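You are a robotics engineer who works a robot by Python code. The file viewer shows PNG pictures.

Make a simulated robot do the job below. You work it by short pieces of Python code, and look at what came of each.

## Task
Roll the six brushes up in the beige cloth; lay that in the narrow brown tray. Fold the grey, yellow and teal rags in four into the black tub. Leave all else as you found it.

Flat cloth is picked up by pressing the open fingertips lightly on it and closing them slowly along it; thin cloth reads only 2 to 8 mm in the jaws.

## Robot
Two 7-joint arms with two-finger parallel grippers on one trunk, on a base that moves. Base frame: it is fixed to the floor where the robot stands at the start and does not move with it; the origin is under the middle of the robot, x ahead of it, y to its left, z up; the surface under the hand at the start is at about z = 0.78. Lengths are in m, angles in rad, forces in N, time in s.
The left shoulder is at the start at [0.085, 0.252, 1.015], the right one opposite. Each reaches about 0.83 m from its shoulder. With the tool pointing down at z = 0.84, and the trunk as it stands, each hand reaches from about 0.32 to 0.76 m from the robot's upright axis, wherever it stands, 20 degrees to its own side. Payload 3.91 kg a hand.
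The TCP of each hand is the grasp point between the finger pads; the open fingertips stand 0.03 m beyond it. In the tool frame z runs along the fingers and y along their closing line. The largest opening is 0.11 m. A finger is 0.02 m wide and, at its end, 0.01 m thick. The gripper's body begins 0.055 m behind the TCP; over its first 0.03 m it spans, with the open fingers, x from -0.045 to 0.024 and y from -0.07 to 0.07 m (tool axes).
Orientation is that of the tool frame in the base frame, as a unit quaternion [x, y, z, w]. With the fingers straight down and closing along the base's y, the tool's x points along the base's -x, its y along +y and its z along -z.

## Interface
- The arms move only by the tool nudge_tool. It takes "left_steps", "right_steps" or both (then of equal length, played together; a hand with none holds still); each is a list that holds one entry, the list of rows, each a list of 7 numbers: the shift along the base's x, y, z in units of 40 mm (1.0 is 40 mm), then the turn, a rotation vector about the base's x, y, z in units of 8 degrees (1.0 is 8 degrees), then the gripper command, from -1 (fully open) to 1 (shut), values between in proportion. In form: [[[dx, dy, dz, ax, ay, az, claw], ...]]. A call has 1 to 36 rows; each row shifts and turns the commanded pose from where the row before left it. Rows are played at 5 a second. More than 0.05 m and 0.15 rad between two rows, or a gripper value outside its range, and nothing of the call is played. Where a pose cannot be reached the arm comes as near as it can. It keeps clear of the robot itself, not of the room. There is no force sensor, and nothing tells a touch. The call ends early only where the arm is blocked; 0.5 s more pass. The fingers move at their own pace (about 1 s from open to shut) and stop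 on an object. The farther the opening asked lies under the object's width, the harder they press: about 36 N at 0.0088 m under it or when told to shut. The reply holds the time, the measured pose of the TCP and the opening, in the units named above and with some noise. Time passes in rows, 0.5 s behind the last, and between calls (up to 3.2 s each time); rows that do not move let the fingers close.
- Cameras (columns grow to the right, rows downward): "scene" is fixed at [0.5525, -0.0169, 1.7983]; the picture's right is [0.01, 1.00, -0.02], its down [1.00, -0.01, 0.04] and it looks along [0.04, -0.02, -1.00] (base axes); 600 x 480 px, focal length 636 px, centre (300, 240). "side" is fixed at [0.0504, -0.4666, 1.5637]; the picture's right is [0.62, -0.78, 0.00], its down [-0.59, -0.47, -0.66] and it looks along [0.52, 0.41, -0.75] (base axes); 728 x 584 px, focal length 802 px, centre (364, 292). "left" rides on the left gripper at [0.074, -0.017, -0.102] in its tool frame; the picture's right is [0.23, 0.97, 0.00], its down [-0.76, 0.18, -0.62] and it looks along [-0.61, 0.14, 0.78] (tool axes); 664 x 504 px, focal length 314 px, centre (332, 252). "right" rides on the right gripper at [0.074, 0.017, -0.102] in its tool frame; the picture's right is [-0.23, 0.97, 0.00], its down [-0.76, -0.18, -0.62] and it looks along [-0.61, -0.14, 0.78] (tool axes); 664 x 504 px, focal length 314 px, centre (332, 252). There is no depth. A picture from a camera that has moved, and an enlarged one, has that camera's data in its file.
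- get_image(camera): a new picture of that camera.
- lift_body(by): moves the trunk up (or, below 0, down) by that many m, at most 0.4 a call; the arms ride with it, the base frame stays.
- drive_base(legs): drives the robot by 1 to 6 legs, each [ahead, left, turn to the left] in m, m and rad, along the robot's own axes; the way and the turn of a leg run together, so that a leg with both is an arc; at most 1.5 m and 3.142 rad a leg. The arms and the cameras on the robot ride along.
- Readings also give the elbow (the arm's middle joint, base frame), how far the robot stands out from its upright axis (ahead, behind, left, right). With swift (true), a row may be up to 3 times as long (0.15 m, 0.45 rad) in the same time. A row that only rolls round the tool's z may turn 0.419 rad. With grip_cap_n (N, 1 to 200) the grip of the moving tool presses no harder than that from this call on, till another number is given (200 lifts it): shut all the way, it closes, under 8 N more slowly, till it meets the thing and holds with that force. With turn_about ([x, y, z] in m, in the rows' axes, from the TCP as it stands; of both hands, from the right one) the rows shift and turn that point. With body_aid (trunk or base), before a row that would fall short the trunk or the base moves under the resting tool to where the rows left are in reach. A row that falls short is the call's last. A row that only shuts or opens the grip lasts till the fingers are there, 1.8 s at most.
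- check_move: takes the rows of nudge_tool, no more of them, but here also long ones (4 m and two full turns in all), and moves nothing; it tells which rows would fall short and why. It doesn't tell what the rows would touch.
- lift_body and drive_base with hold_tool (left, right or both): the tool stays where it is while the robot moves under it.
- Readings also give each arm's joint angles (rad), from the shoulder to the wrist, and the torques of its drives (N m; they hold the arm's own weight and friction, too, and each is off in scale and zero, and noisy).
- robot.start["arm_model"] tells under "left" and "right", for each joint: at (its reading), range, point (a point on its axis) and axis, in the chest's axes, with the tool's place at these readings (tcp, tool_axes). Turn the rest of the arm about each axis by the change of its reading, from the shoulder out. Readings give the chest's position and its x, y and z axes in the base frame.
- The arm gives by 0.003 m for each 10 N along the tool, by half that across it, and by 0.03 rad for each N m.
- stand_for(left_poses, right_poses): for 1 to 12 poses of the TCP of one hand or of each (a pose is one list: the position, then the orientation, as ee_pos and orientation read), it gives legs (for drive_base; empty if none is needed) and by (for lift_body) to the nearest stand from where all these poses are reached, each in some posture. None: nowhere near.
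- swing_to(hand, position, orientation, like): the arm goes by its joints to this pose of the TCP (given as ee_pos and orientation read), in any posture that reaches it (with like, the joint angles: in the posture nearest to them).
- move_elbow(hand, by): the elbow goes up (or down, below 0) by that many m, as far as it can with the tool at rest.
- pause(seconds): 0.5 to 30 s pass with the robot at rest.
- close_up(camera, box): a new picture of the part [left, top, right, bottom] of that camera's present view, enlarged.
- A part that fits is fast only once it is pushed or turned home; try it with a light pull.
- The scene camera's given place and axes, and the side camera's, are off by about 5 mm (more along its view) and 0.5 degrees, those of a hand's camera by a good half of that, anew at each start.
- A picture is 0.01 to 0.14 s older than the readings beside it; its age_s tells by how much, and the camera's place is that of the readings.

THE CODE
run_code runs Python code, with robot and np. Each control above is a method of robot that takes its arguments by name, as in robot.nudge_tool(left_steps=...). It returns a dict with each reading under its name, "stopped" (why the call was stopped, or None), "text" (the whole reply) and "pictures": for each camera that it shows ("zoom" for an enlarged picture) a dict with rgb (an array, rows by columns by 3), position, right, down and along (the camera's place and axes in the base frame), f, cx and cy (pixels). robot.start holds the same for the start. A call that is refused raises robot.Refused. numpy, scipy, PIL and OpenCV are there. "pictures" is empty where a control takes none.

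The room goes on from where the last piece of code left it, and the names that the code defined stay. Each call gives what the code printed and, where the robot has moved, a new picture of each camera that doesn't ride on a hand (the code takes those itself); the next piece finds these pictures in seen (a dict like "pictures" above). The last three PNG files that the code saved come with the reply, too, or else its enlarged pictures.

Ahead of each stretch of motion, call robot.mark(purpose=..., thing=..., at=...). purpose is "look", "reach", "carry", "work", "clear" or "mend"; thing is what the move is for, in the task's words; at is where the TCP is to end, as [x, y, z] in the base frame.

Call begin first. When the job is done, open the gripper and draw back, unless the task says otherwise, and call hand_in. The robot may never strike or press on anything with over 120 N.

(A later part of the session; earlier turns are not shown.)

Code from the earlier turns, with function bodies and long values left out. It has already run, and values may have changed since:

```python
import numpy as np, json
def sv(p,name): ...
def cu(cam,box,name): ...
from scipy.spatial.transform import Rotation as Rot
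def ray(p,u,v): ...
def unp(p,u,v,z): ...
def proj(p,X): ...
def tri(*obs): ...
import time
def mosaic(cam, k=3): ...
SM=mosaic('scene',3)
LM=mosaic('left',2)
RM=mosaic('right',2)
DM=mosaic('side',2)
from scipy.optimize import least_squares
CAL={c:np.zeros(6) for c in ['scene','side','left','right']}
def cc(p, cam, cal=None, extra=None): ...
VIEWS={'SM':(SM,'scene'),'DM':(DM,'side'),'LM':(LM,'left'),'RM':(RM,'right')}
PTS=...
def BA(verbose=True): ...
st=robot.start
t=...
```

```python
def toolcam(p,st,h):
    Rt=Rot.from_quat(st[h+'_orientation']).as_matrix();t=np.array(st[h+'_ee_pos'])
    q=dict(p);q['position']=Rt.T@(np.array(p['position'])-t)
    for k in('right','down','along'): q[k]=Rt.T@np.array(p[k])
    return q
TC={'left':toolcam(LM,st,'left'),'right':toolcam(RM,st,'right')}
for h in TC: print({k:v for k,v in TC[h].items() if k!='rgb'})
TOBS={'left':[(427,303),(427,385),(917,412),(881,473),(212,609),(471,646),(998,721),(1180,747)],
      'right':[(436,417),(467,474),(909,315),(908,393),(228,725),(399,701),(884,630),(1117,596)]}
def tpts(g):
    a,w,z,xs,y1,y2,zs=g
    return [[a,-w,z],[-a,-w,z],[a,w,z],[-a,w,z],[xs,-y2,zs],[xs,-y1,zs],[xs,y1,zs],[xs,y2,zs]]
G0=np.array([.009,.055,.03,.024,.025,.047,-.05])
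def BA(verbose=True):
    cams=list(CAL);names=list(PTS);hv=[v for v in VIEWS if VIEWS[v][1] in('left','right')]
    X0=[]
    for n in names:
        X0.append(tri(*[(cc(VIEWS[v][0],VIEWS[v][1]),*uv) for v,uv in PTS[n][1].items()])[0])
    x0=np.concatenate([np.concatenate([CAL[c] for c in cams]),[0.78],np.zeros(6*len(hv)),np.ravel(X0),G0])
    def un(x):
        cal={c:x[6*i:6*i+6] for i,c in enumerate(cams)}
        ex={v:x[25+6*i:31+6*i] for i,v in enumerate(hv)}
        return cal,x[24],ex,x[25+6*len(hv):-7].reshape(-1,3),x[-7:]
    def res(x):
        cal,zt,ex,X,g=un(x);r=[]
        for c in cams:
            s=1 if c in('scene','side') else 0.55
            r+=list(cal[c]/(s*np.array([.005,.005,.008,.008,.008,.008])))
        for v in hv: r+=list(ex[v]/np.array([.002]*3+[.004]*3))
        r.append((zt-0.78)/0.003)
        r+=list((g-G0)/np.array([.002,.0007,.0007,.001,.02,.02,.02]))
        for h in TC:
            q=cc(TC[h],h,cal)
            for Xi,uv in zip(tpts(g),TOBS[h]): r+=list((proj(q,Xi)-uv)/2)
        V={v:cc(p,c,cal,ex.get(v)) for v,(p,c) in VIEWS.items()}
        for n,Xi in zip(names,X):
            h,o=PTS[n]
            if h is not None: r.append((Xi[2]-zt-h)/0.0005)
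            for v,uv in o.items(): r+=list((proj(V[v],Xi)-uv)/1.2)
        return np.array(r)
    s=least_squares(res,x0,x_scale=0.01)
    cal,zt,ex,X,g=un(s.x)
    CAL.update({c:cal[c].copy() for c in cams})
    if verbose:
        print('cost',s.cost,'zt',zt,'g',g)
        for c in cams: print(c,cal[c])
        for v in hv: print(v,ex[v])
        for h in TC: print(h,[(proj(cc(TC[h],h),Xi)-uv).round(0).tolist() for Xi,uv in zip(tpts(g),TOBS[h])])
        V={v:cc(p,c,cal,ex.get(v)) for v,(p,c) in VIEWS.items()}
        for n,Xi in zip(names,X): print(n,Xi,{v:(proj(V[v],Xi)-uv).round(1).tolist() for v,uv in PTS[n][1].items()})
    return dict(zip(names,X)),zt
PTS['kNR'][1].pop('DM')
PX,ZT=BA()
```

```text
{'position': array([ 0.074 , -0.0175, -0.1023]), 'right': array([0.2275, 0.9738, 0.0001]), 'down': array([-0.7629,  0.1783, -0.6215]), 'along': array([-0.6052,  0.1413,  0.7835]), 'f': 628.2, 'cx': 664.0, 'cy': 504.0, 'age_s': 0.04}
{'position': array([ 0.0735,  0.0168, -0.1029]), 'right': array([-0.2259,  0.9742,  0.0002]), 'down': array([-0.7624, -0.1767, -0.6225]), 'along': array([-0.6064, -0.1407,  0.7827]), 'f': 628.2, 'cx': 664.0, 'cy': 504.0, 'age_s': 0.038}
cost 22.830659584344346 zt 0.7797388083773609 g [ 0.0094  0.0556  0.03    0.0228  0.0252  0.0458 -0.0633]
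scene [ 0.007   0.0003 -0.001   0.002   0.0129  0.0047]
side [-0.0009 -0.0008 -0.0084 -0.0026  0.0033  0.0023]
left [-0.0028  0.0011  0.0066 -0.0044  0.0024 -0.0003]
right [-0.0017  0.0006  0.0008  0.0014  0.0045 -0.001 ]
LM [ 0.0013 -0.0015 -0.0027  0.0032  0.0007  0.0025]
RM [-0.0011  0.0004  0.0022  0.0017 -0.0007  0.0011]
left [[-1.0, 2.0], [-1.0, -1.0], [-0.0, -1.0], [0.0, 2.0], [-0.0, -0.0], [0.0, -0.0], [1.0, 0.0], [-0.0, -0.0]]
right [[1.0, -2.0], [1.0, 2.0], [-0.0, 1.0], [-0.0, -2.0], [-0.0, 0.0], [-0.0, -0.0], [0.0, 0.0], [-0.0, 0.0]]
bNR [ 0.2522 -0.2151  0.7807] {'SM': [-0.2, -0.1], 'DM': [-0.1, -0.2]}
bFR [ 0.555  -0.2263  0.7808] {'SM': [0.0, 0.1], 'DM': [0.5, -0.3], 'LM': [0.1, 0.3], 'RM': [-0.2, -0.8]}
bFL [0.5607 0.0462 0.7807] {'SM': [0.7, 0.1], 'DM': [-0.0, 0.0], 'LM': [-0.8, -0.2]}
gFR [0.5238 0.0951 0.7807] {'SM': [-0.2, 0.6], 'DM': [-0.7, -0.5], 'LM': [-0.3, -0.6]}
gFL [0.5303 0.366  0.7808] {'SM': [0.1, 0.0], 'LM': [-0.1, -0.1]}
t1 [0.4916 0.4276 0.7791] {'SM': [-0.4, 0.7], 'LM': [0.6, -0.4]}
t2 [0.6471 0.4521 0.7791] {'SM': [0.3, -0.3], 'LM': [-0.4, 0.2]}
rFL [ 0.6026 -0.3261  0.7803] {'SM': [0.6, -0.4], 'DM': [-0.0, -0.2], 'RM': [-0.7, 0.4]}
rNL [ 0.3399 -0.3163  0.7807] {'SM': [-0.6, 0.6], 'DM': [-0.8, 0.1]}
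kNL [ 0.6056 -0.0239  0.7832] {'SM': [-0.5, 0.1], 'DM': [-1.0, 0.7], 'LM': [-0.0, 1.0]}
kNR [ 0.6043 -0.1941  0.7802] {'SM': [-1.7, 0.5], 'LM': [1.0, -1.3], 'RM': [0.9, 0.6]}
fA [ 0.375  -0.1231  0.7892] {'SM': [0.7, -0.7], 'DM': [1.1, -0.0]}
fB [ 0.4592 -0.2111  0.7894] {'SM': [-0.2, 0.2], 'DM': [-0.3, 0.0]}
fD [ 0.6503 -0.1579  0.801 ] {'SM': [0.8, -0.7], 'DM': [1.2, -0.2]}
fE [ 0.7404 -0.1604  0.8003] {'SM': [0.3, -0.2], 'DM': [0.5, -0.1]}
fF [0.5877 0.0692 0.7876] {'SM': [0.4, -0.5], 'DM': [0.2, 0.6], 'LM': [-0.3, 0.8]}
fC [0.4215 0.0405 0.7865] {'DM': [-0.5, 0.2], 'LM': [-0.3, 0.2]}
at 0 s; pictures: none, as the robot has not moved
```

```python
S=cc(SM,'scene');D=cc(DM,'side');Lc=cc(LM,'left')
BR={'A':((438,209),(751,349),.789,.789),'B':((783,406),(457,501),.789,.789),'D':((425,669),(681,889),.790,.805),'E':((893,1062),(557,1003),.801,.801),'F':((1293,846),(995,689),.788,.788)}
for n,(e,t,ze,zt) in BR.items():
    E=unp(S,*e,ze);T=unp(S,*t,zt);d=T-E
    print(n,'end',E,'tip',T,'len',np.linalg.norm(d).round(4),'ang',np.degrees(np.arctan2(d[1],d[0])).round(1))
print('C tip',tri((D,515,664),(Lc,568,97)),'handle',unp(S,1030,348,.79),unp(S,1092,248,.79),unp(D,290,722,.79),unp(D,436,685,.79))
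print('A end',tri((S,438,209),(D,720,1088)),'B end',tri((S,783,406),(D,595,774)),'D end',tri((S,425,669),(D,993,791)),'E end',tri((S,893,1062),(D,859,410)),'F end',tri((S,1293,846),(D,534,378)))
print('tray',tri((S,1055,1118),(D,793,334)),tri((S,1055,1305),(D,870,273)),[unp(S,*u,.802) for u in[(438,1118),(1062,1118),(1062,1311),(438,1311)]])
print('tub',tri((S,1106,945),(D,681,349)),tri((S,1106,1304),(D,835,228)),[unp(S,*u,.84) for u in[(1100,940),(1474,940),(1472,1309),(1100,1309)]])
print('rack rail',tri((S,636,757),(D,884,643)),tri((S,806,757),(D,771,575)))
for n,u in dict(bNR=(511,92),bNL=(1028,96),bNmid=(800,111),bFmid=(770,683),gNR=(1118,79),gNL=(1631,85),tNR=(409,29),tFR=(421,1308)).items(): print(n,unp(S,*u,.7805))
b1=cu('scene',[140,115,280,185],'b1.png'); b2=cu('side',[280,370,460,470],'b2.png')

AM=robot.start['arm_model']
def fk(h,q,full=False):
    m=AM[h];Rm=np.eye(3);t=np.zeros(3);P=[];A=[]
    for i in range(7):
        a=np.array(m['axis'][i]);a=a/np.linalg.norm(a);p=np.array(m['point'][i])
        P.append(Rm@p+t);A.append(Rm@a)
        Ri=Rot.from_rotvec(a*(q[i]-m['at'][i])).as_matrix()
        t=Rm@(p-Ri@p)+t;Rm=Rm@Ri
    pos=Rm@np.array(m['tcp'])+t;Rt=Rm@np.array(m['tool_axes']).T
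    return (pos,Rt,np.array(P),np.array(A)) if full else (pos,Rt)
def chest(st):
    return np.array(st['chest position']),np.array(st['chest axes']).T
cp,cR=chest(st)
for h in('left','right'):
    p,Rt,P,A=fk(h,st[h+'_joint angles'],True);print(h,cp+cR@p,st[h+'_ee_pos']);print(cp+P@cR.T)
```

```text
A end [ 0.315  -0.2529  0.789 ] tip [ 0.3904 -0.0896  0.789 ] len 0.1799 ang 65.2
B end [ 0.4205 -0.0732  0.789 ] tip [ 0.468  -0.2461  0.789 ] len 0.1793 ang -74.6
D end [ 0.5565 -0.2647  0.79  ] tip [ 0.6732 -0.1294  0.805 ] len 0.1793 ang 49.2
E end [ 0.7665 -0.0197  0.801 ] tip [ 0.733  -0.1961  0.801 ] len 0.1796 ang -100.7
F end [0.6565 0.1941 0.788 ] tip [0.5711 0.0368 0.788 ] len 0.1789 ang -118.5
C tip (array([0.4517, 0.0213, 0.7858]), [0.0014, 0.0014]) handle [0.392  0.0572 0.79  ] [0.3404 0.0903 0.79  ] [0.3344 0.0937 0.79  ] [0.4088 0.0449 0.79  ]
A end (array([ 0.3151, -0.2525,  0.7899]), [0.0002, 0.0002]) B end (array([ 0.4207, -0.0737,  0.7876]), [0.0005, 0.0005]) D end (array([ 0.5561, -0.2647,  0.7881]), [0.0005, 0.0005]) E end (array([ 0.7672, -0.0195,  0.7966]), [0.0004, 0.0004]) F end (array([0.6569, 0.1942, 0.7859]), [0.0003, 0.0003])
tray (array([0.7977, 0.0642, 0.8025]), [0.0013, 0.0013]) (array([0.8985, 0.064 , 0.7974]), [0.0005, 0.0005]) [array([ 0.793 , -0.2599,  0.802 ]), array([0.7971, 0.0688, 0.802 ]), array([0.8998, 0.0678, 0.802 ]), array([ 0.8958, -0.2621,  0.802 ])]
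tub (array([0.7002, 0.0887, 0.8404]), [0.0003, 0.0003]) (array([0.8838, 0.0879, 0.8373]), [0.0006, 0.0006]) [array([0.6975, 0.0859, 0.84  ]), array([0.6999, 0.2745, 0.84  ]), array([0.888 , 0.2729, 0.84  ]), array([0.8858, 0.0841, 0.84  ])]
rack rail (array([ 0.6043, -0.1533,  0.7934]), [0.0001, 0.0001]) (array([ 0.6055, -0.0636,  0.7937]), [0.0, 0.0])
bNR [ 0.2523 -0.215   0.7805]
bNL [0.2582 0.0582 0.7805]
bNmid [ 0.2644 -0.0623  0.7805]
bFmid [ 0.5664 -0.0829  0.7805]
gNR [0.25   0.1058 0.7805]
gNL [0.257  0.3763 0.7805]
tNR [ 0.2186 -0.2682  0.7805]
tFR [ 0.9015 -0.2767  0.7805]
left [0.4743 0.0783 1.0437] [0.4743, 0.0782, 1.0429]
[[0.0849 0.1819 1.0153]
 [0.0849 0.2519 1.0153]
 [0.1763 0.287  1.0346]
 [0.3967 0.3434 1.0931]
 [0.4405 0.2647 1.1428]
 [0.4743 0.0797 1.2337]
 [0.4742 0.0793 1.1787]]
right [ 0.5061 -0.3566  0.9629] [0.5063, -0.3562, 0.9635]
[[ 0.0849 -0.1821  1.0153]
 [ 0.0849 -0.2521  1.0153]
 [ 0.137  -0.3372  1.0138]
 [ 0.282  -0.5218  1.0229]
 [ 0.3675 -0.4842  1.0658]
 [ 0.5076 -0.356   1.1529]
 [ 0.5071 -0.3561  1.0979]]
at 0 s; pictures: b1.png, b2.png
```

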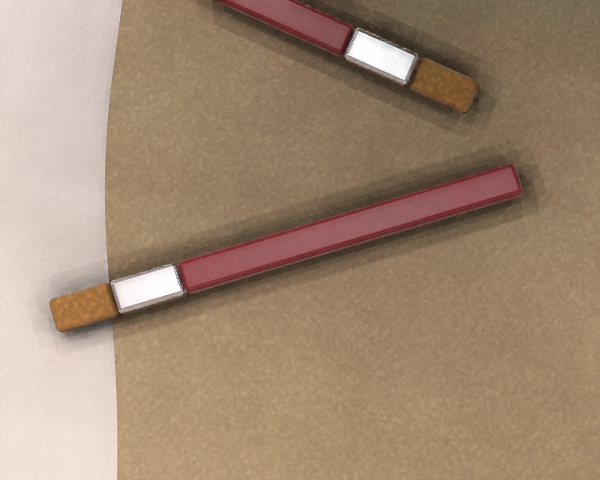

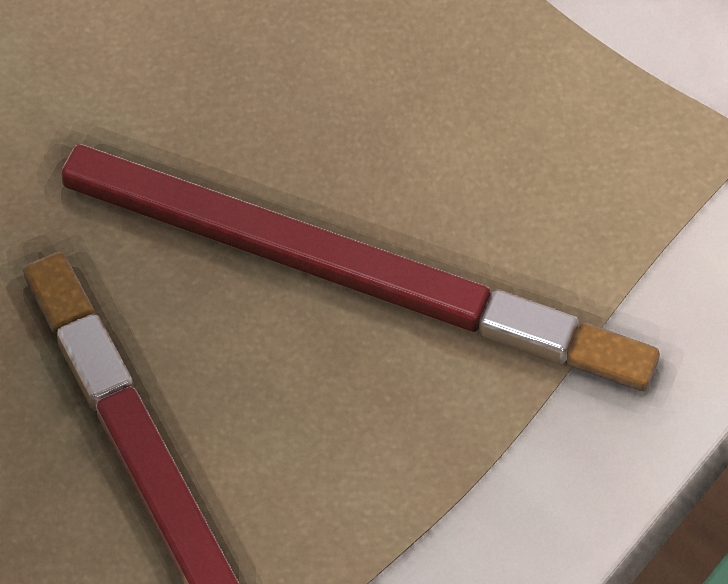

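```python
t1=cu('left',[540,160,664,310],'t1.png'); t2=cu('scene',[530,155,600,285],'t2.png')
R0m=np.diag([-1.,1,-1])
def ori(yaw=0,rx=0,ry=0):
    # degrees: yaw about z first, then lean about base x, then about base y (ry<0: fingers point ahead)
    return Rot.from_euler('y',ry,degrees=True)*Rot.from_euler('x',rx,degrees=True)*Rot.from_euler('z',yaw,degrees=True)*Rot.from_matrix(R0m)
def pose(p,R): return list(map(float,p))+list(map(float,R.as_quat()))
for nm,kw in dict(
  E=dict(right_poses=[pose([.75,-.11,.82],ori(79))]),
  trayR=dict(right_poses=[pose([.835,-.16,.81],ori(90,0,-25))]),
  trayLR=dict(right_poses=[pose([.835,-.16,.81],ori(90,0,-25))],left_poses=[pose([.835,-.02,.81],ori(-90,0,-25))]),
  nearLR=dict(right_poses=[pose([.33,-.15,.81],ori(90,0,-50))],left_poses=[pose([.33,-.01,.81],ori(-90,0,-50))]),
  nearLR0=dict(right_poses=[pose([.33,-.15,.81],ori(90,0,0))],left_poses=[pose([.33,-.01,.81],ori(-90,0,0))]),
  A=dict(right_poses=[pose([.355,-.165,.81],ori(65))]),
  ).items():
    r=robot.stand_for(**kw);print(nm,{k:v for k,v in r.items() if k in('legs','by','text')})
```

```text
E {'text': 'legs: [[0.075, 0.0, 0.0], [0.0, 0.0, 0.524]]\nby: 0.0', 'legs': [[0.075, 0.0, 0.0], [0.0, 0.0, 0.524]], 'by': 0.0}
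trayR {'text': 'legs: [[0.075, 0.0, 0.0], [0.0, 0.0, 0.524]]\nby: 0.0', 'legs': [[0.075, 0.0, 0.0], [0.0, 0.0, 0.524]], 'by': 0.0}
trayLR {'text': 'legs: None\nby: None', 'legs': None, 'by': None}
nearLR {'text': 'legs: []\nby: 0.2', 'legs': [], 'by': 0.2}
nearLR0 {'text': 'legs: []\nby: 0.0', 'legs': [], 'by': 0.0}
A {'text': 'legs: []\nby: 0.0', 'legs': [], 'by': 0.0}
at 0 s; pictures: scene, side, t1.png, t2.png
```

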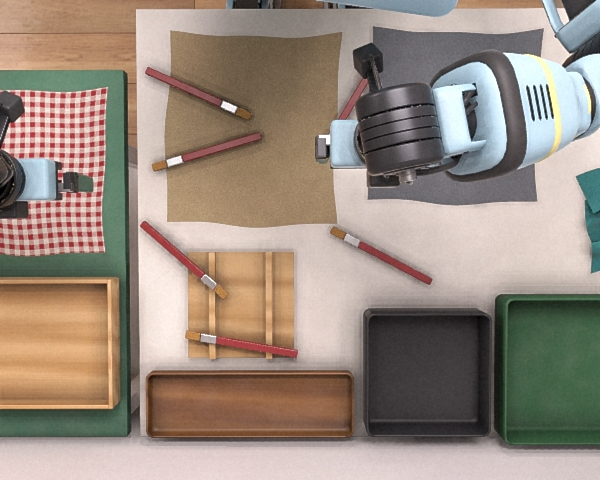

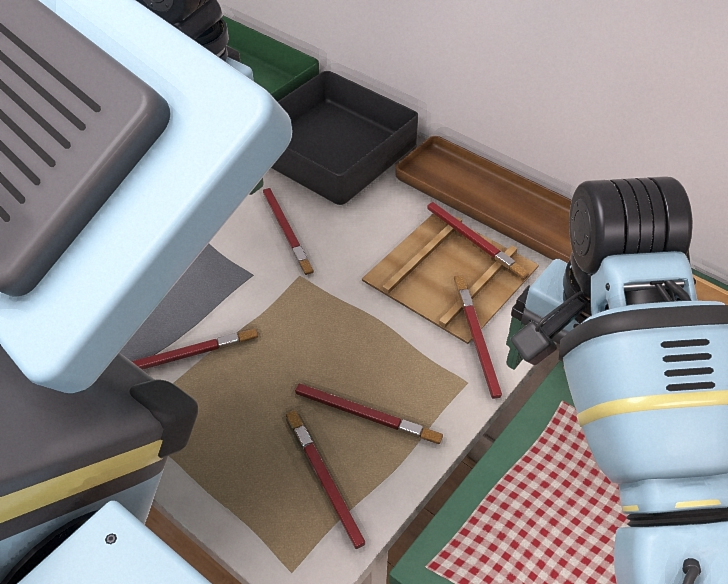

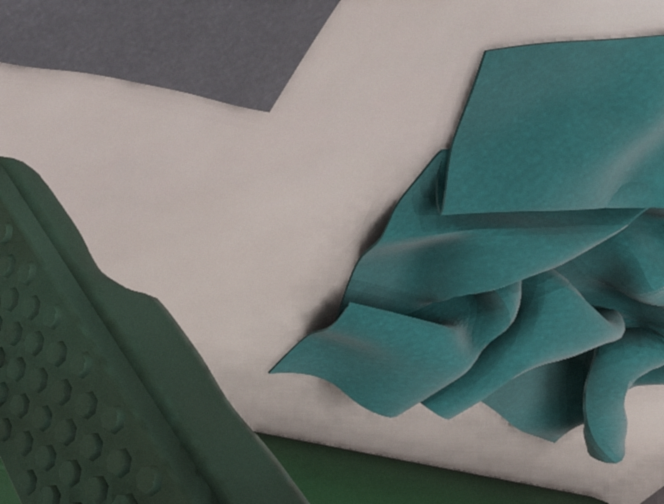

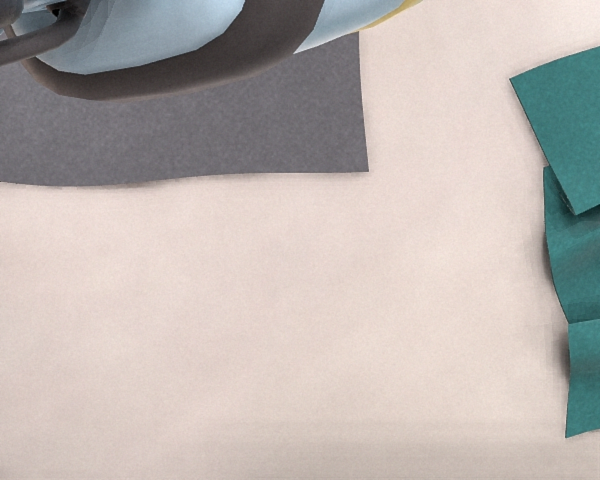

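```python
def ik(h,p,R,cp,cR,q0=None,n=12,margin=0.02,seed=0):
    rng=np.random.default_rng(seed);rg=np.array(AM[h]['range']);lo,hi=rg[:,0]+margin,rg[:,1]-margin
    pc=cR.T@(np.array(p)-cp);Rc=cR.T@R.as_matrix();best=None
    for k in range(n):
        q=np.clip(np.array(q0 if q0 is not None else AM[h]['at'])+(rng.normal(0,.7,7) if k else 0),lo,hi)
        for it in range(60):
            pos,Rt,P,A=fk(h,q,True)
            e=np.r_[pc-pos,0.3*Rot.from_matrix(Rc@Rt.T).as_rotvec()]
            if np.linalg.norm(e)<3e-4: break
            J=np.vstack([np.cross(A,pos-P).T,0.3*A.T]);w=np.ones(7)
            for _ in range(3):
                Jw=J*w;dq=w*(Jw.T@np.linalg.solve(Jw@Jw.T+1e-4*np.eye(6),e))
                bad=((q<=lo+1e-6)&(dq<0))|((q>=hi-1e-6)&(dq>0))
                if not bad.any():break
                w[bad]=0
            dq*=min(1,0.4/max(1e-9,np.abs(dq).max()));q=np.clip(q+dq,lo,hi)
        err=np.linalg.norm(e)
        if best is None or err<best[0]: best=(err,q)
        if err<5e-4:break
    return best
for h,y,yaw in(('right',-.16,90),('right',-.09,90),('left',-.02,-90),('left',0.18,0),('right',0.18,0)):
    for ry in(0,-20,-40,-55):
        ok=[x for x in np.arange(.24,.92,.03) if ik(h,[x,y,.81],ori(yaw,0,ry),cp,cR,n=3)[0]<1e-3]
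        print(h,y,ry,np.round([min(ok),max(ok)],2) if ok else None,len(ok))
for x in(.74,.78,.82,.86,.9):
    r=robot.stand_for(right_poses=[pose([x,-.25,.82],ori(90))],left_poses=[pose([x,.25,.82],ori(-90))]);print(x,r['legs'],r['by'])
for ry in(-30,-40,-50):
    r=robot.stand_for(right_poses=[pose([.825,-.16,.815],ori(90,0,ry))],left_poses=[pose([.825,-.02,.815],ori(-90,0,ry))]);print(ry,r['legs'],r['by'])
    r=robot.stand_for(right_poses=[pose([.825,-.09,.815],ori(90,0,ry))]);print(ry,r['legs'],r['by'])
```

```text
right -0.16 0 [0.33 0.72] 14
right -0.16 -20 [0.42 0.78] 13
right -0.16 -40 [0.45 0.84] 14
right -0.16 -55 [0.48 0.87] 14
right -0.09 0 [0.3  0.69] 14
right -0.09 -20 [0.36 0.75] 14
right -0.09 -40 [0.42 0.81] 14
right -0.09 -55 [0.45 0.84] 14
left -0.02 0 [0.24 0.66] 15
left -0.02 -20 [0.24 0.72] 17
left -0.02 -40 [0.24 0.78] 19
left -0.02 -55 [0.3  0.81] 18
left 0.18 0 [0.36 0.72] 13
left 0.18 -20 [0.42 0.78] 13
left 0.18 -40 [0.48 0.84] 13
left 0.18 -55 [0.48 0.87] 14
right 0.18 0 [0.27 0.51] 9
right 0.18 -20 [0.33 0.57] 9
right 0.18 -40 [0.39 0.63] 9
right 0.18 -55 [0.42 0.63] 8
0.74 [[0.075, 0.0, 0.0]] -0.1
0.78 [[0.075, 0.0, 0.0]] -0.1
0.82 None None
0.86 None None
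0.9 None None
-30 None None
-30 [[0.075, 0.075, 0.0], [0.0, 0.0, 0.262]] 0.0
-40 [[0.075, 0.0, 0.0]] -0.1
-40 [[0.075, 0.0, 0.0], [0.0, 0.0, 0.262]] 0.0
-50 [[0.075, 0.0, 0.0]] -0.1
-50 [[0.075, 0.075, 0.0]] -0.1
at 0 s; pictures: scene, side
```

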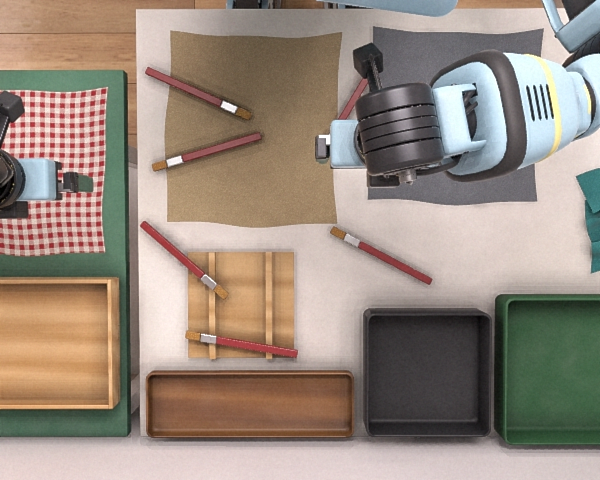

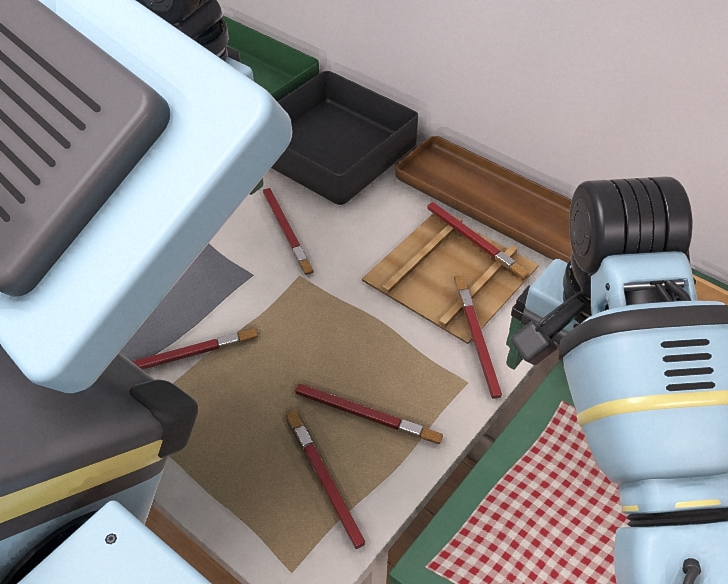

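```python
from scipy.interpolate import PchipInterpolator
def par(st,h):
    Rm=Rot.from_quat(st[h+'_orientation'])*Rot.from_matrix(R0m).inv()
    ry,rx,yaw=Rm.as_euler('YXZ',degrees=True)
    return np.r_[st[h+'_ee_pos'],yaw,rx,ry,st[h+'_grip_width']]
CMD={h:par(st,h) for h in('left','right')}
for h in CMD: CMD[h][3:]=[0,0,0,.11]
LAST=[st]
def W(p=None,yaw=None,rx=None,ry=None,w=None,t=None,d=None):
    return dict(p=p,yaw=yaw,rx=rx,ry=ry,w=w,t=t,d=d)
def expand(h,ws):
    K=[CMD[h].copy()];T=[]
    for w in ws:
        k=K[-1].copy()
        if w['p'] is not None: k[:3]=[a if a is not None else b for a,b in zip(w['p'],k[:3])]
        if w['d'] is not None: k[:3]+=w['d']
        for i,n in enumerate(('yaw','rx','ry','w')):
            if w[n] is not None:k[3+i]=w[n]
        T.append(w['t'] if w['t'] is not None else max(np.linalg.norm(k[:3]-K[-1][:3])/0.15,(ori(*k[3:6])*ori(*K[-1][3:6]).inv()).magnitude()/0.48,0.4))
        K.append(k)
    return np.array(K),np.array(T)
def sample(K,T,n):
    tt=np.r_[0,np.cumsum(T)]
    f=PchipInterpolator(np.r_[-1,tt,tt[-1]+1],np.vstack([K[0],K,K[-1]]),axis=0)
    return f(np.minimum(np.arange(n+1)*0.2,tt[-1]))
def torows(Q):
    rows=[]
    for a,b in zip(Q[:-1],Q[1:]):
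        rv=(ori(*b[3:6])*ori(*a[3:6]).inv()).as_rotvec()
        rows.append([*((b[:3]-a[:3])/0.04),*(np.degrees(rv)/8),float(np.clip(1-b[6]/0.055,-1,1))])
    return np.array(rows)
def plan(**hands):
    E={h:expand(h,ws) for h,ws in hands.items() if ws}
    if len(E)==2 and len(E['left'][1])==len(E['right'][1]):
        T=np.maximum(E['left'][1],E['right'][1]);E={h:(E[h][0],T) for h in E}
    s=1.0
    while True:
        n=int(np.ceil(max(T.sum() for K,T in E.values())*s/0.2-1e-6))
        Q={h:sample(K,T*s,n) for h,(K,T) in E.items()};Rw={h:torows(Q[h]) for h in Q}
        m=max(max(np.linalg.norm(r[:,:3],axis=1).max()*.04/.049,np.radians(np.linalg.norm(r[:,3:6],axis=1).max()*8)/.147) for r in Rw.values())
        if m<=1:return Q,Rw
        s*=1.03
def chk(**hands):
    Q,Rw=plan(**hands);n=len(next(iter(Rw.values())))
    if n>36:
        idx=np.unique(np.linspace(0,n,37).round().astype(int));Rw={h:torows(Q[h][idx]) for h in Q}
    r=robot.check_move(**{h+'_steps':[Rw[h].tolist()] for h in Rw});print(n,'rows:',r['text']);return r
def show(r):
    for h in('left','right'):
        m=par(r,h);e=np.degrees((Rot.from_quat(r[h+'_orientation'])*ori(*CMD[h][3:6]).inv()).as_rotvec())
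        print(h,m[:3],'ang',m[3:6].round(1),'w',m[6],'err mm',((m[:3]-CMD[h][:3])*1e3).round(1),'deg',e.round(1),'tq',r[h+'_joint torques'])
    print('t',r['clock'],'stopped',r['stopped'],'chest',r['chest position'])
def go(opt={},quiet=False,**hands):
    Q,Rw=plan(**hands);n=len(next(iter(Rw.values())))
    parts=int(np.ceil(n/36));cuts=np.linspace(0,n,parts+1).round().astype(int)
    for a,b in zip(cuts[:-1],cuts[1:]):
        r=robot.nudge_tool(**{h+'_steps':[Rw[h][a:b].tolist()] for h in Rw},**opt)
        for h in Q:CMD[h]=Q[h][b].copy()
        LAST[0]=r
        if r['stopped']:
            show(r);print(r['text']);raise RuntimeError('stopped')
    if not quiet:show(r)
    return r
def mark(purpose,thing,at): robot.mark(purpose=purpose,thing=thing,at=[float(a) for a in at])
BC={'A':(.3527,-.1712,65.2),'B':(.4443,-.1597,105.4),'C':(.376,.0685,-32.7),'D':(.6149,-.197,49.2),'E':(.750,-.108,79.3),'F':(.6138,.1155,-118.5)}
hr=[W([.4443,-.1597,.86],yaw=105.4,w=.04)];hl=[W([.376,.0685,.86],yaw=-32.7,w=.04)]
chk(right=hr,left=hl)
chk(right=hr+[W([None,None,.812]),W([None,None,.85]),W([.487,-.09,.812],yaw=90)],left=hl+[W(),W(),W()])
```

```text
20 rows: every row is in reach
27 rows: every row is in reach
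at 0 s; pictures: scene, side
```

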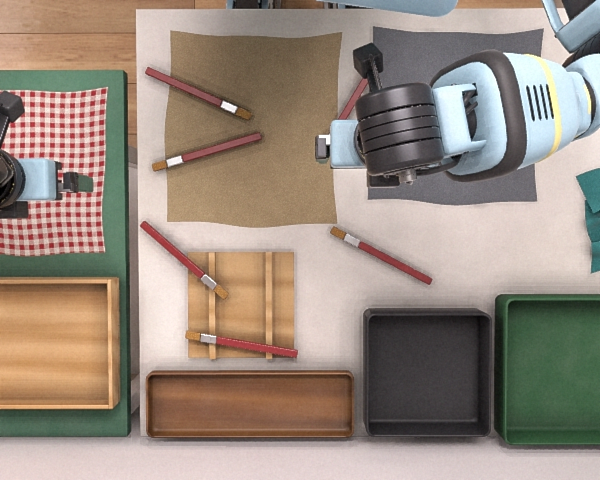

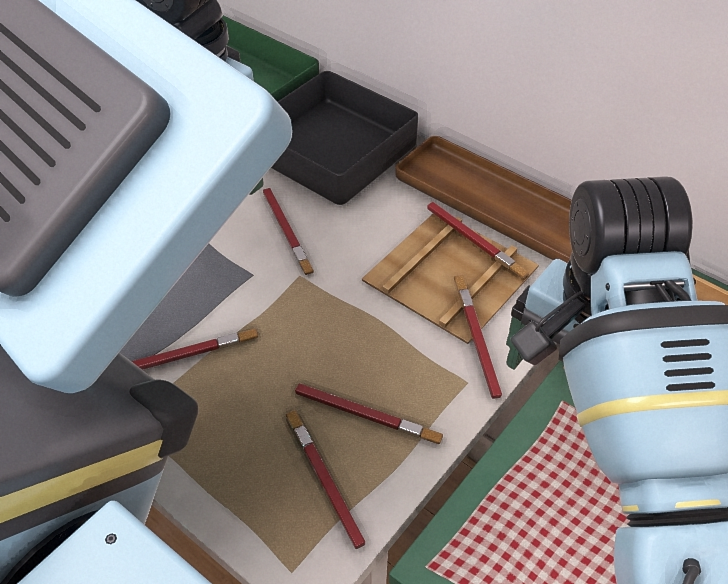

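```python
mark('reach','brush',[.4443,-.1597,.812])
r=go(right=hr,left=hl)
def hands(k=2,tag='',which=('left','right')):
    out={}
    for h in which:
        out[h]=mosaic(h,k) if k>1 else robot.get_image(camera=h)['pictures'][h]
        sv(out[h],f'{h}{tag}.png')
    return out
H1=hands(2); ST1=r
print(r['left_joint angles'],r['right_joint angles'])
```

```text
left [0.3757 0.0689 0.8605] ang [-33.2  -0.3   0.3] w 0.04 err mm [-0.3  0.4  0.5] deg [-0.3  0.3 -0.5] tq [16.3, -1.98, 9.52, -1.21, -0.06, 0.07, 0.02]
right [ 0.4442 -0.1598  0.8595] ang [105.2  -0.2  -0.3] w 0.0402 err mm [-0.1 -0.1 -0.5] deg [-0.2 -0.3 -0.2] tq [17.29, -0.54, 8.94, 0.81, -0.11, 0.08, -0.28]
t 4.7 stopped None chest [0.068, 0.0, 1.0289]
[2.243, 0.475, -1.522, 2.194, 1.667, -1.595, 1.141] [2.129, 0.728, -1.41, 2.096, 1.599, -1.703, -0.469]
at 5 s; pictures: scene, side, left.png, right.png
```

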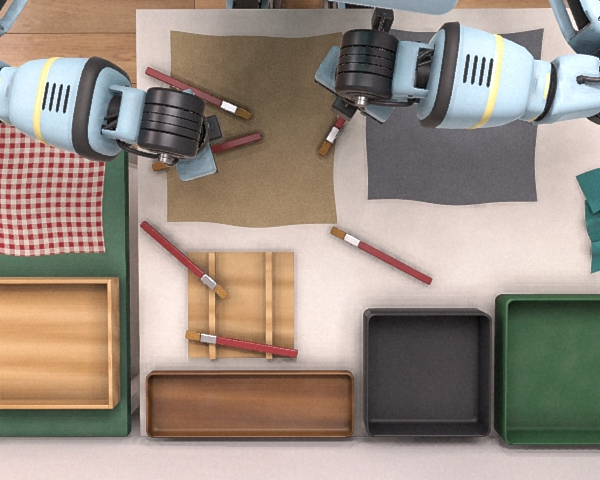

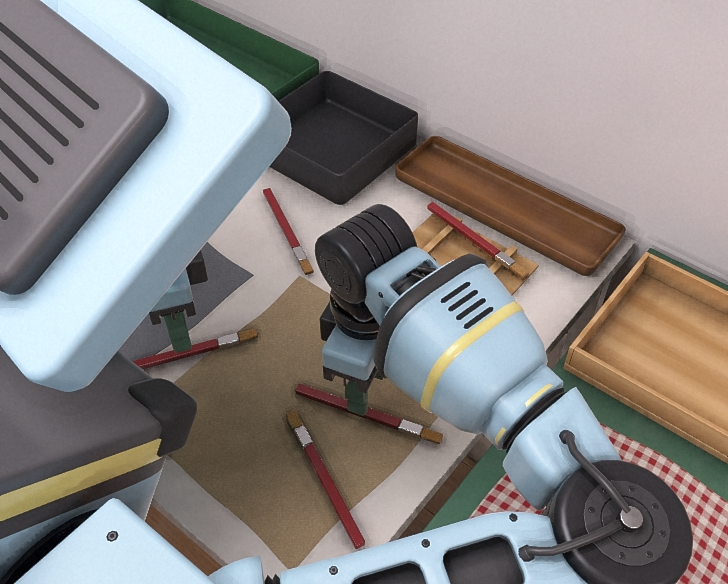

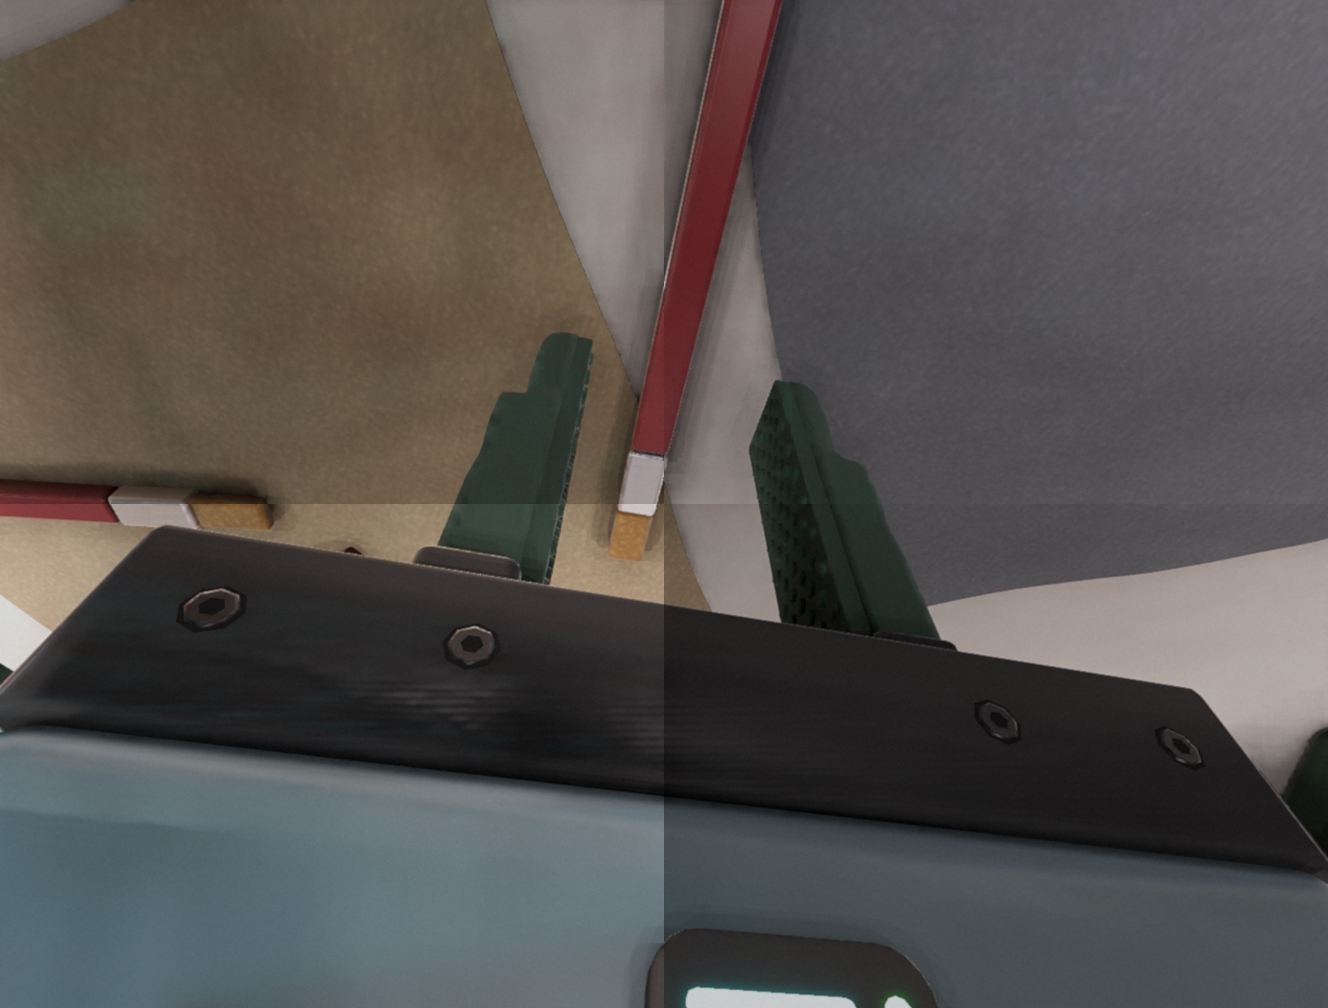

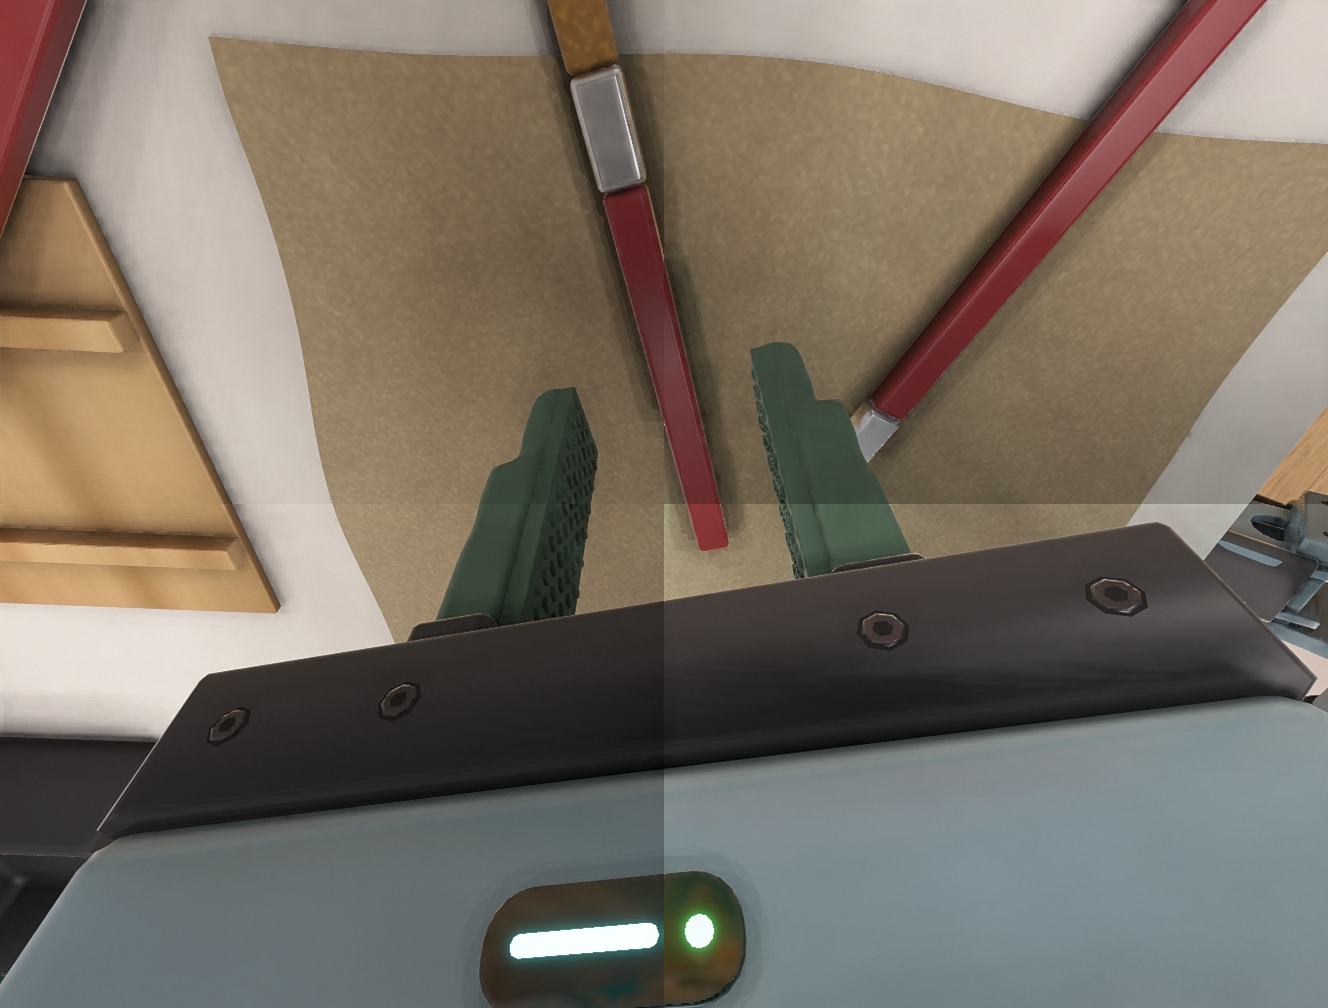

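```python
VIEWS['R1']=(H1['right'],'right');VIEWS['L1']=(H1['left'],'left')
PTS['bFR'][1]['R1']=(209,36);PTS['kNL'][1]['R1']=(277,607);PTS['kNR'][1]['R1']=(74,179);PTS['fB'][1]['R1']=(607,128)
PTS['Bend']=(None,{'SM':(783,406),'DM':(597,773),'R1':(714,547)})
PTS['r1']=(None,{'SM':(636,757),'DM':(884,643),'R1':(116,333)})
PTS['r2']=(None,{'SM':(806,757),'DM':(771,575),'R1':(235,554)})
PTS['fC'][1]['L1']=(642,483);PTS['fA'][1]['L1']=(152,510)
PTS['Ctip']=(None,{'DM':(514,663),'LM':(567,99),'L1':(627,557)})
PX,ZT=BA()
for h in('left','right'):
    print(h,[proj(cc(H1[h],h),ST1[h+'_ee_pos']+Rot.from_quat(ST1[h+'_orientation']).apply([0.0094,y,.03])).round() for y in(-.0206,.0206)])
R1=cc(H1['right'],'right');L1=cc(H1['left'],'left')
print('B',unp(R1,626,192,.789),unp(R1,714,547,.789));print('C',unp(L1,650,452,.789),unp(L1,752,2,.789),unp(L1,627,557,.787))
```

```text
cost 39.29133008807705 zt 0.7786109508628056 g [ 0.0094  0.0557  0.03    0.0226  0.0254  0.0462 -0.0633]
scene [ 0.0057  0.0019 -0.      0.0022  0.0148  0.0046]
side [ 0.0006 -0.0033 -0.0073 -0.0049  0.0022  0.0044]
left [-0.003   0.0011  0.0063 -0.0047  0.0039 -0.0006]
right [-0.0015  0.0006  0.0004  0.0004  0.0034 -0.0009]
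LM [ 0.0026 -0.0014 -0.0041  0.0039 -0.0001  0.0022]
RM [-0.001   0.0006  0.0027  0.003  -0.0012  0.0012]
R1 [-0.0014 -0.0005  0.0039  0.0021 -0.0026 -0.0004]
L1 [-0.0006  0.0004 -0.0026  0.0008  0.0017  0.0016]
left [[-1.0, 2.0], [-1.0, -1.0], [-0.0, -0.0], [0.0, 2.0], [-1.0, -0.0], [1.0, -0.0], [1.0, 0.0], [-0.0, -0.0]]
right [[1.0, -2.0], [2.0, 2.0], [-0.0, 0.0], [-0.0, -2.0], [0.0, 0.0], [-0.0, -1.0], [-0.0, 0.0], [-1.0, 0.0]]
bNR [ 0.2535 -0.2143  0.7795] {'SM': [0.1, -0.6], 'DM': [0.4, -0.4]}
bFR [ 0.5562 -0.2253  0.7797] {'SM': [0.7, -0.2], 'DM': [-0.2, -1.3], 'LM': [0.3, -0.1], 'RM': [-0.8, -0.3], 'R1': [0.1, -0.3]}
bFL [0.5621 0.0468 0.7796] {'SM': [0.6, 0.0], 'DM': [0.0, -0.2], 'LM': [-0.7, -0.3]}
gFR [0.5252 0.0957 0.7796] {'SM': [-0.3, 0.6], 'DM': [-0.6, -0.6], 'LM': [-0.1, -0.6]}
gFL [0.5316 0.367  0.7796] {'SM': [0.1, 0.0], 'LM': [-0.1, -0.1]}
t1 [0.4928 0.4287 0.778 ] {'SM': [-0.3, 0.7], 'LM': [0.5, -0.4]}
t2 [0.6485 0.4531 0.7785] {'SM': [0.3, -0.4], 'LM': [-0.6, 0.2]}
rFL [ 0.6042 -0.3257  0.7784] {'SM': [0.6, -0.2], 'DM': [-0.0, -0.7], 'RM': [-0.9, -0.1]}
rNL [ 0.3412 -0.3157  0.779 ] {'SM': [-0.4, 0.4], 'DM': [-0.5, 0.0]}
kNL [ 0.6076 -0.0235  0.7812] {'SM': [-1.0, 1.1], 'DM': [-0.2, 0.7], 'LM': [-0.0, 1.0], 'R1': [1.1, 0.6]}
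kNR [ 0.6054 -0.1926  0.78  ] {'SM': [-0.4, -0.1], 'LM': [1.2, -1.1], 'RM': [1.8, 0.6], 'R1': [-0.2, -1.0]}
fA [ 0.3761 -0.1225  0.7881] {'SM': [0.7, -1.3], 'DM': [1.2, 0.2], 'L1': [0.3, 0.3]}
fB [ 0.4607 -0.2108  0.7875] {'SM': [-0.6, 0.4], 'DM': [0.4, 0.4], 'R1': [0.1, 0.4]}
fD [ 0.6518 -0.1574  0.799 ] {'SM': [0.8, -0.7], 'DM': [1.2, -0.2]}
fE [ 0.7421 -0.16    0.7979] {'SM': [0.3, -0.2], 'DM': [0.5, -0.1]}
fF [0.5892 0.0698 0.7863] {'SM': [0.3, -0.4], 'DM': [0.2, 0.5], 'LM': [-0.2, 0.6]}
fC [0.4228 0.0407 0.7869] {'DM': [-0.1, -0.7], 'LM': [-0.9, -0.1], 'L1': [0.3, -0.5]}
Bend [ 0.4222 -0.0733  0.788 ] {'SM': [-1.4, 0.7], 'DM': [-2.3, -0.5], 'R1': [-0.3, -0.4]}
r1 [ 0.6061 -0.1532  0.7911] {'SM': [-0.5, 0.4], 'DM': [0.9, 0.5], 'R1': [0.3, 0.6]}
r2 [ 0.6071 -0.0628  0.7895] {'SM': [0.6, -0.1], 'DM': [-0.2, 2.3], 'R1': [-0.9, 0.6]}
Ctip [0.4539 0.0223 0.7855] {'DM': [-0.6, 0.1], 'LM': [0.2, 0.7], 'L1': [-0.6, -0.1]}
left [array([596., 339.]), array([777., 379.])]
right [array([575., 387.]), array([748., 350.])]
B [ 0.4567 -0.1976  0.789 ] [ 0.4238 -0.0776  0.789 ]
C [0.4135 0.0465 0.789 ] [0.3144 0.1071 0.789 ] [0.456  0.0212 0.787 ]
at 5 s; pictures: none, as the robot has not moved
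```

```python
ZR,ZL=0.7747,0.7812   # table height in each arm's readings
r=go(right=[W([.4475,-.1598,.83],yaw=105.6,w=.032,t=.5),W([None,None,ZR+.0335],t=.6),W(t=.2),W(w=.007,t=.6),W(t=.2)],
     left=[W([.378,.0688,.835],yaw=-31.2,w=.032,t=.5),W([None,None,ZL+.0335],t=.6),W(t=.2),W(w=.007,t=.6),W(t=.2)])
a=cu('left',[232,110,452,280],'a.png');b=cu('right',[222,110,442,280],'b.png');c=cu('side',[280,370,460,470],'c.png')
```

```text
left [0.3782 0.0685 0.8155] ang [-31.7   0.1   0.2] w 0.0124 err mm [ 0.2 -0.3  0.8] deg [ 0.1  0.2 -0.5] tq [16.23, -2.73, 8.76, -0.31, -0.02, 0.14, 0.03]
right [ 0.4472 -0.1599  0.8078] ang [105.3  -0.4  -0.1] w 0.0124 err mm [-0.3 -0.1 -0.4] deg [-0.4 -0.1 -0.3] tq [16.66, -0.58, 9.2, 1.52, -0.12, 0.02, -0.29]
t 7.6 stopped None chest [0.0679, 0.0, 1.0289]
at 8 s; pictures: scene, side, a.png, b.png, c.png
```

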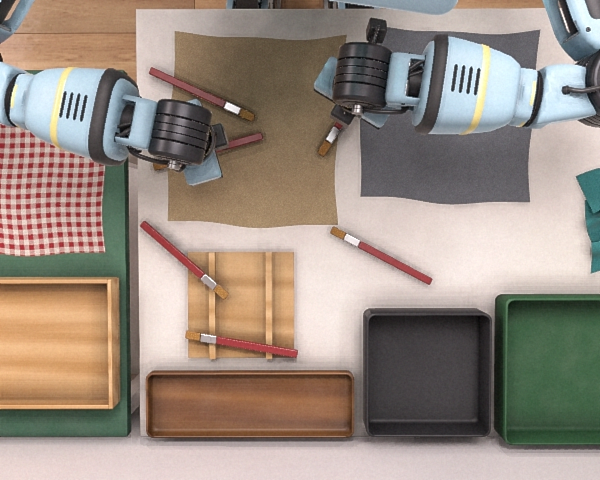

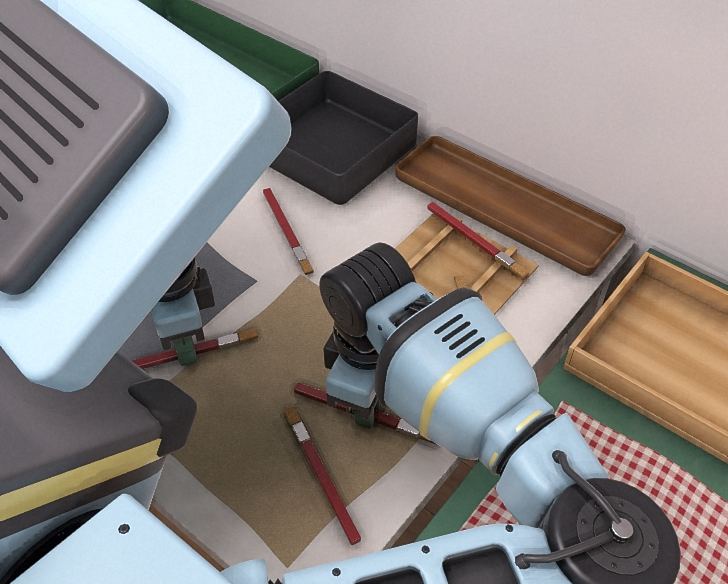

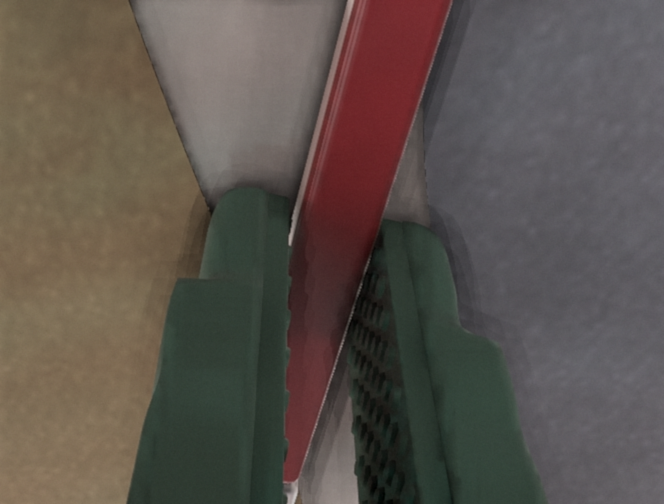

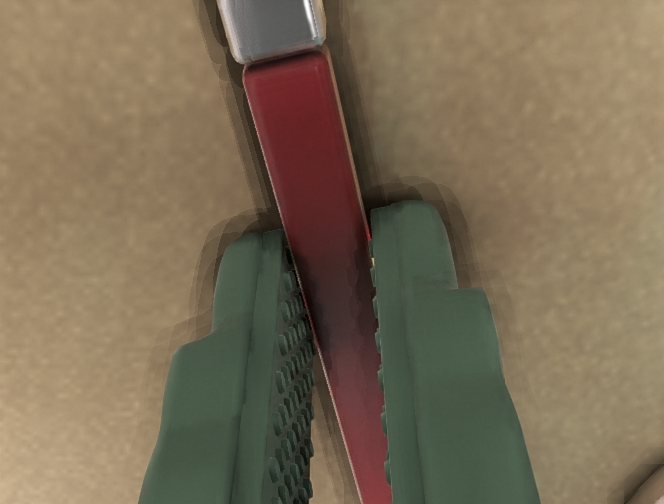

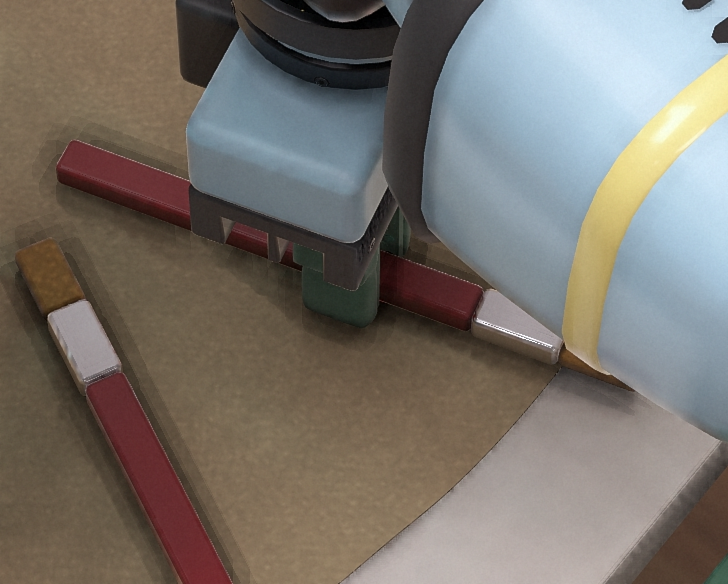

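```python
H2=hands(2,'2');ST2=LAST[0]
SM2=mosaic('scene',3);sv(SM2,'SM2.png')
```

```text
at 8 s; pictures: left2.png, right2.png, SM2.png
```

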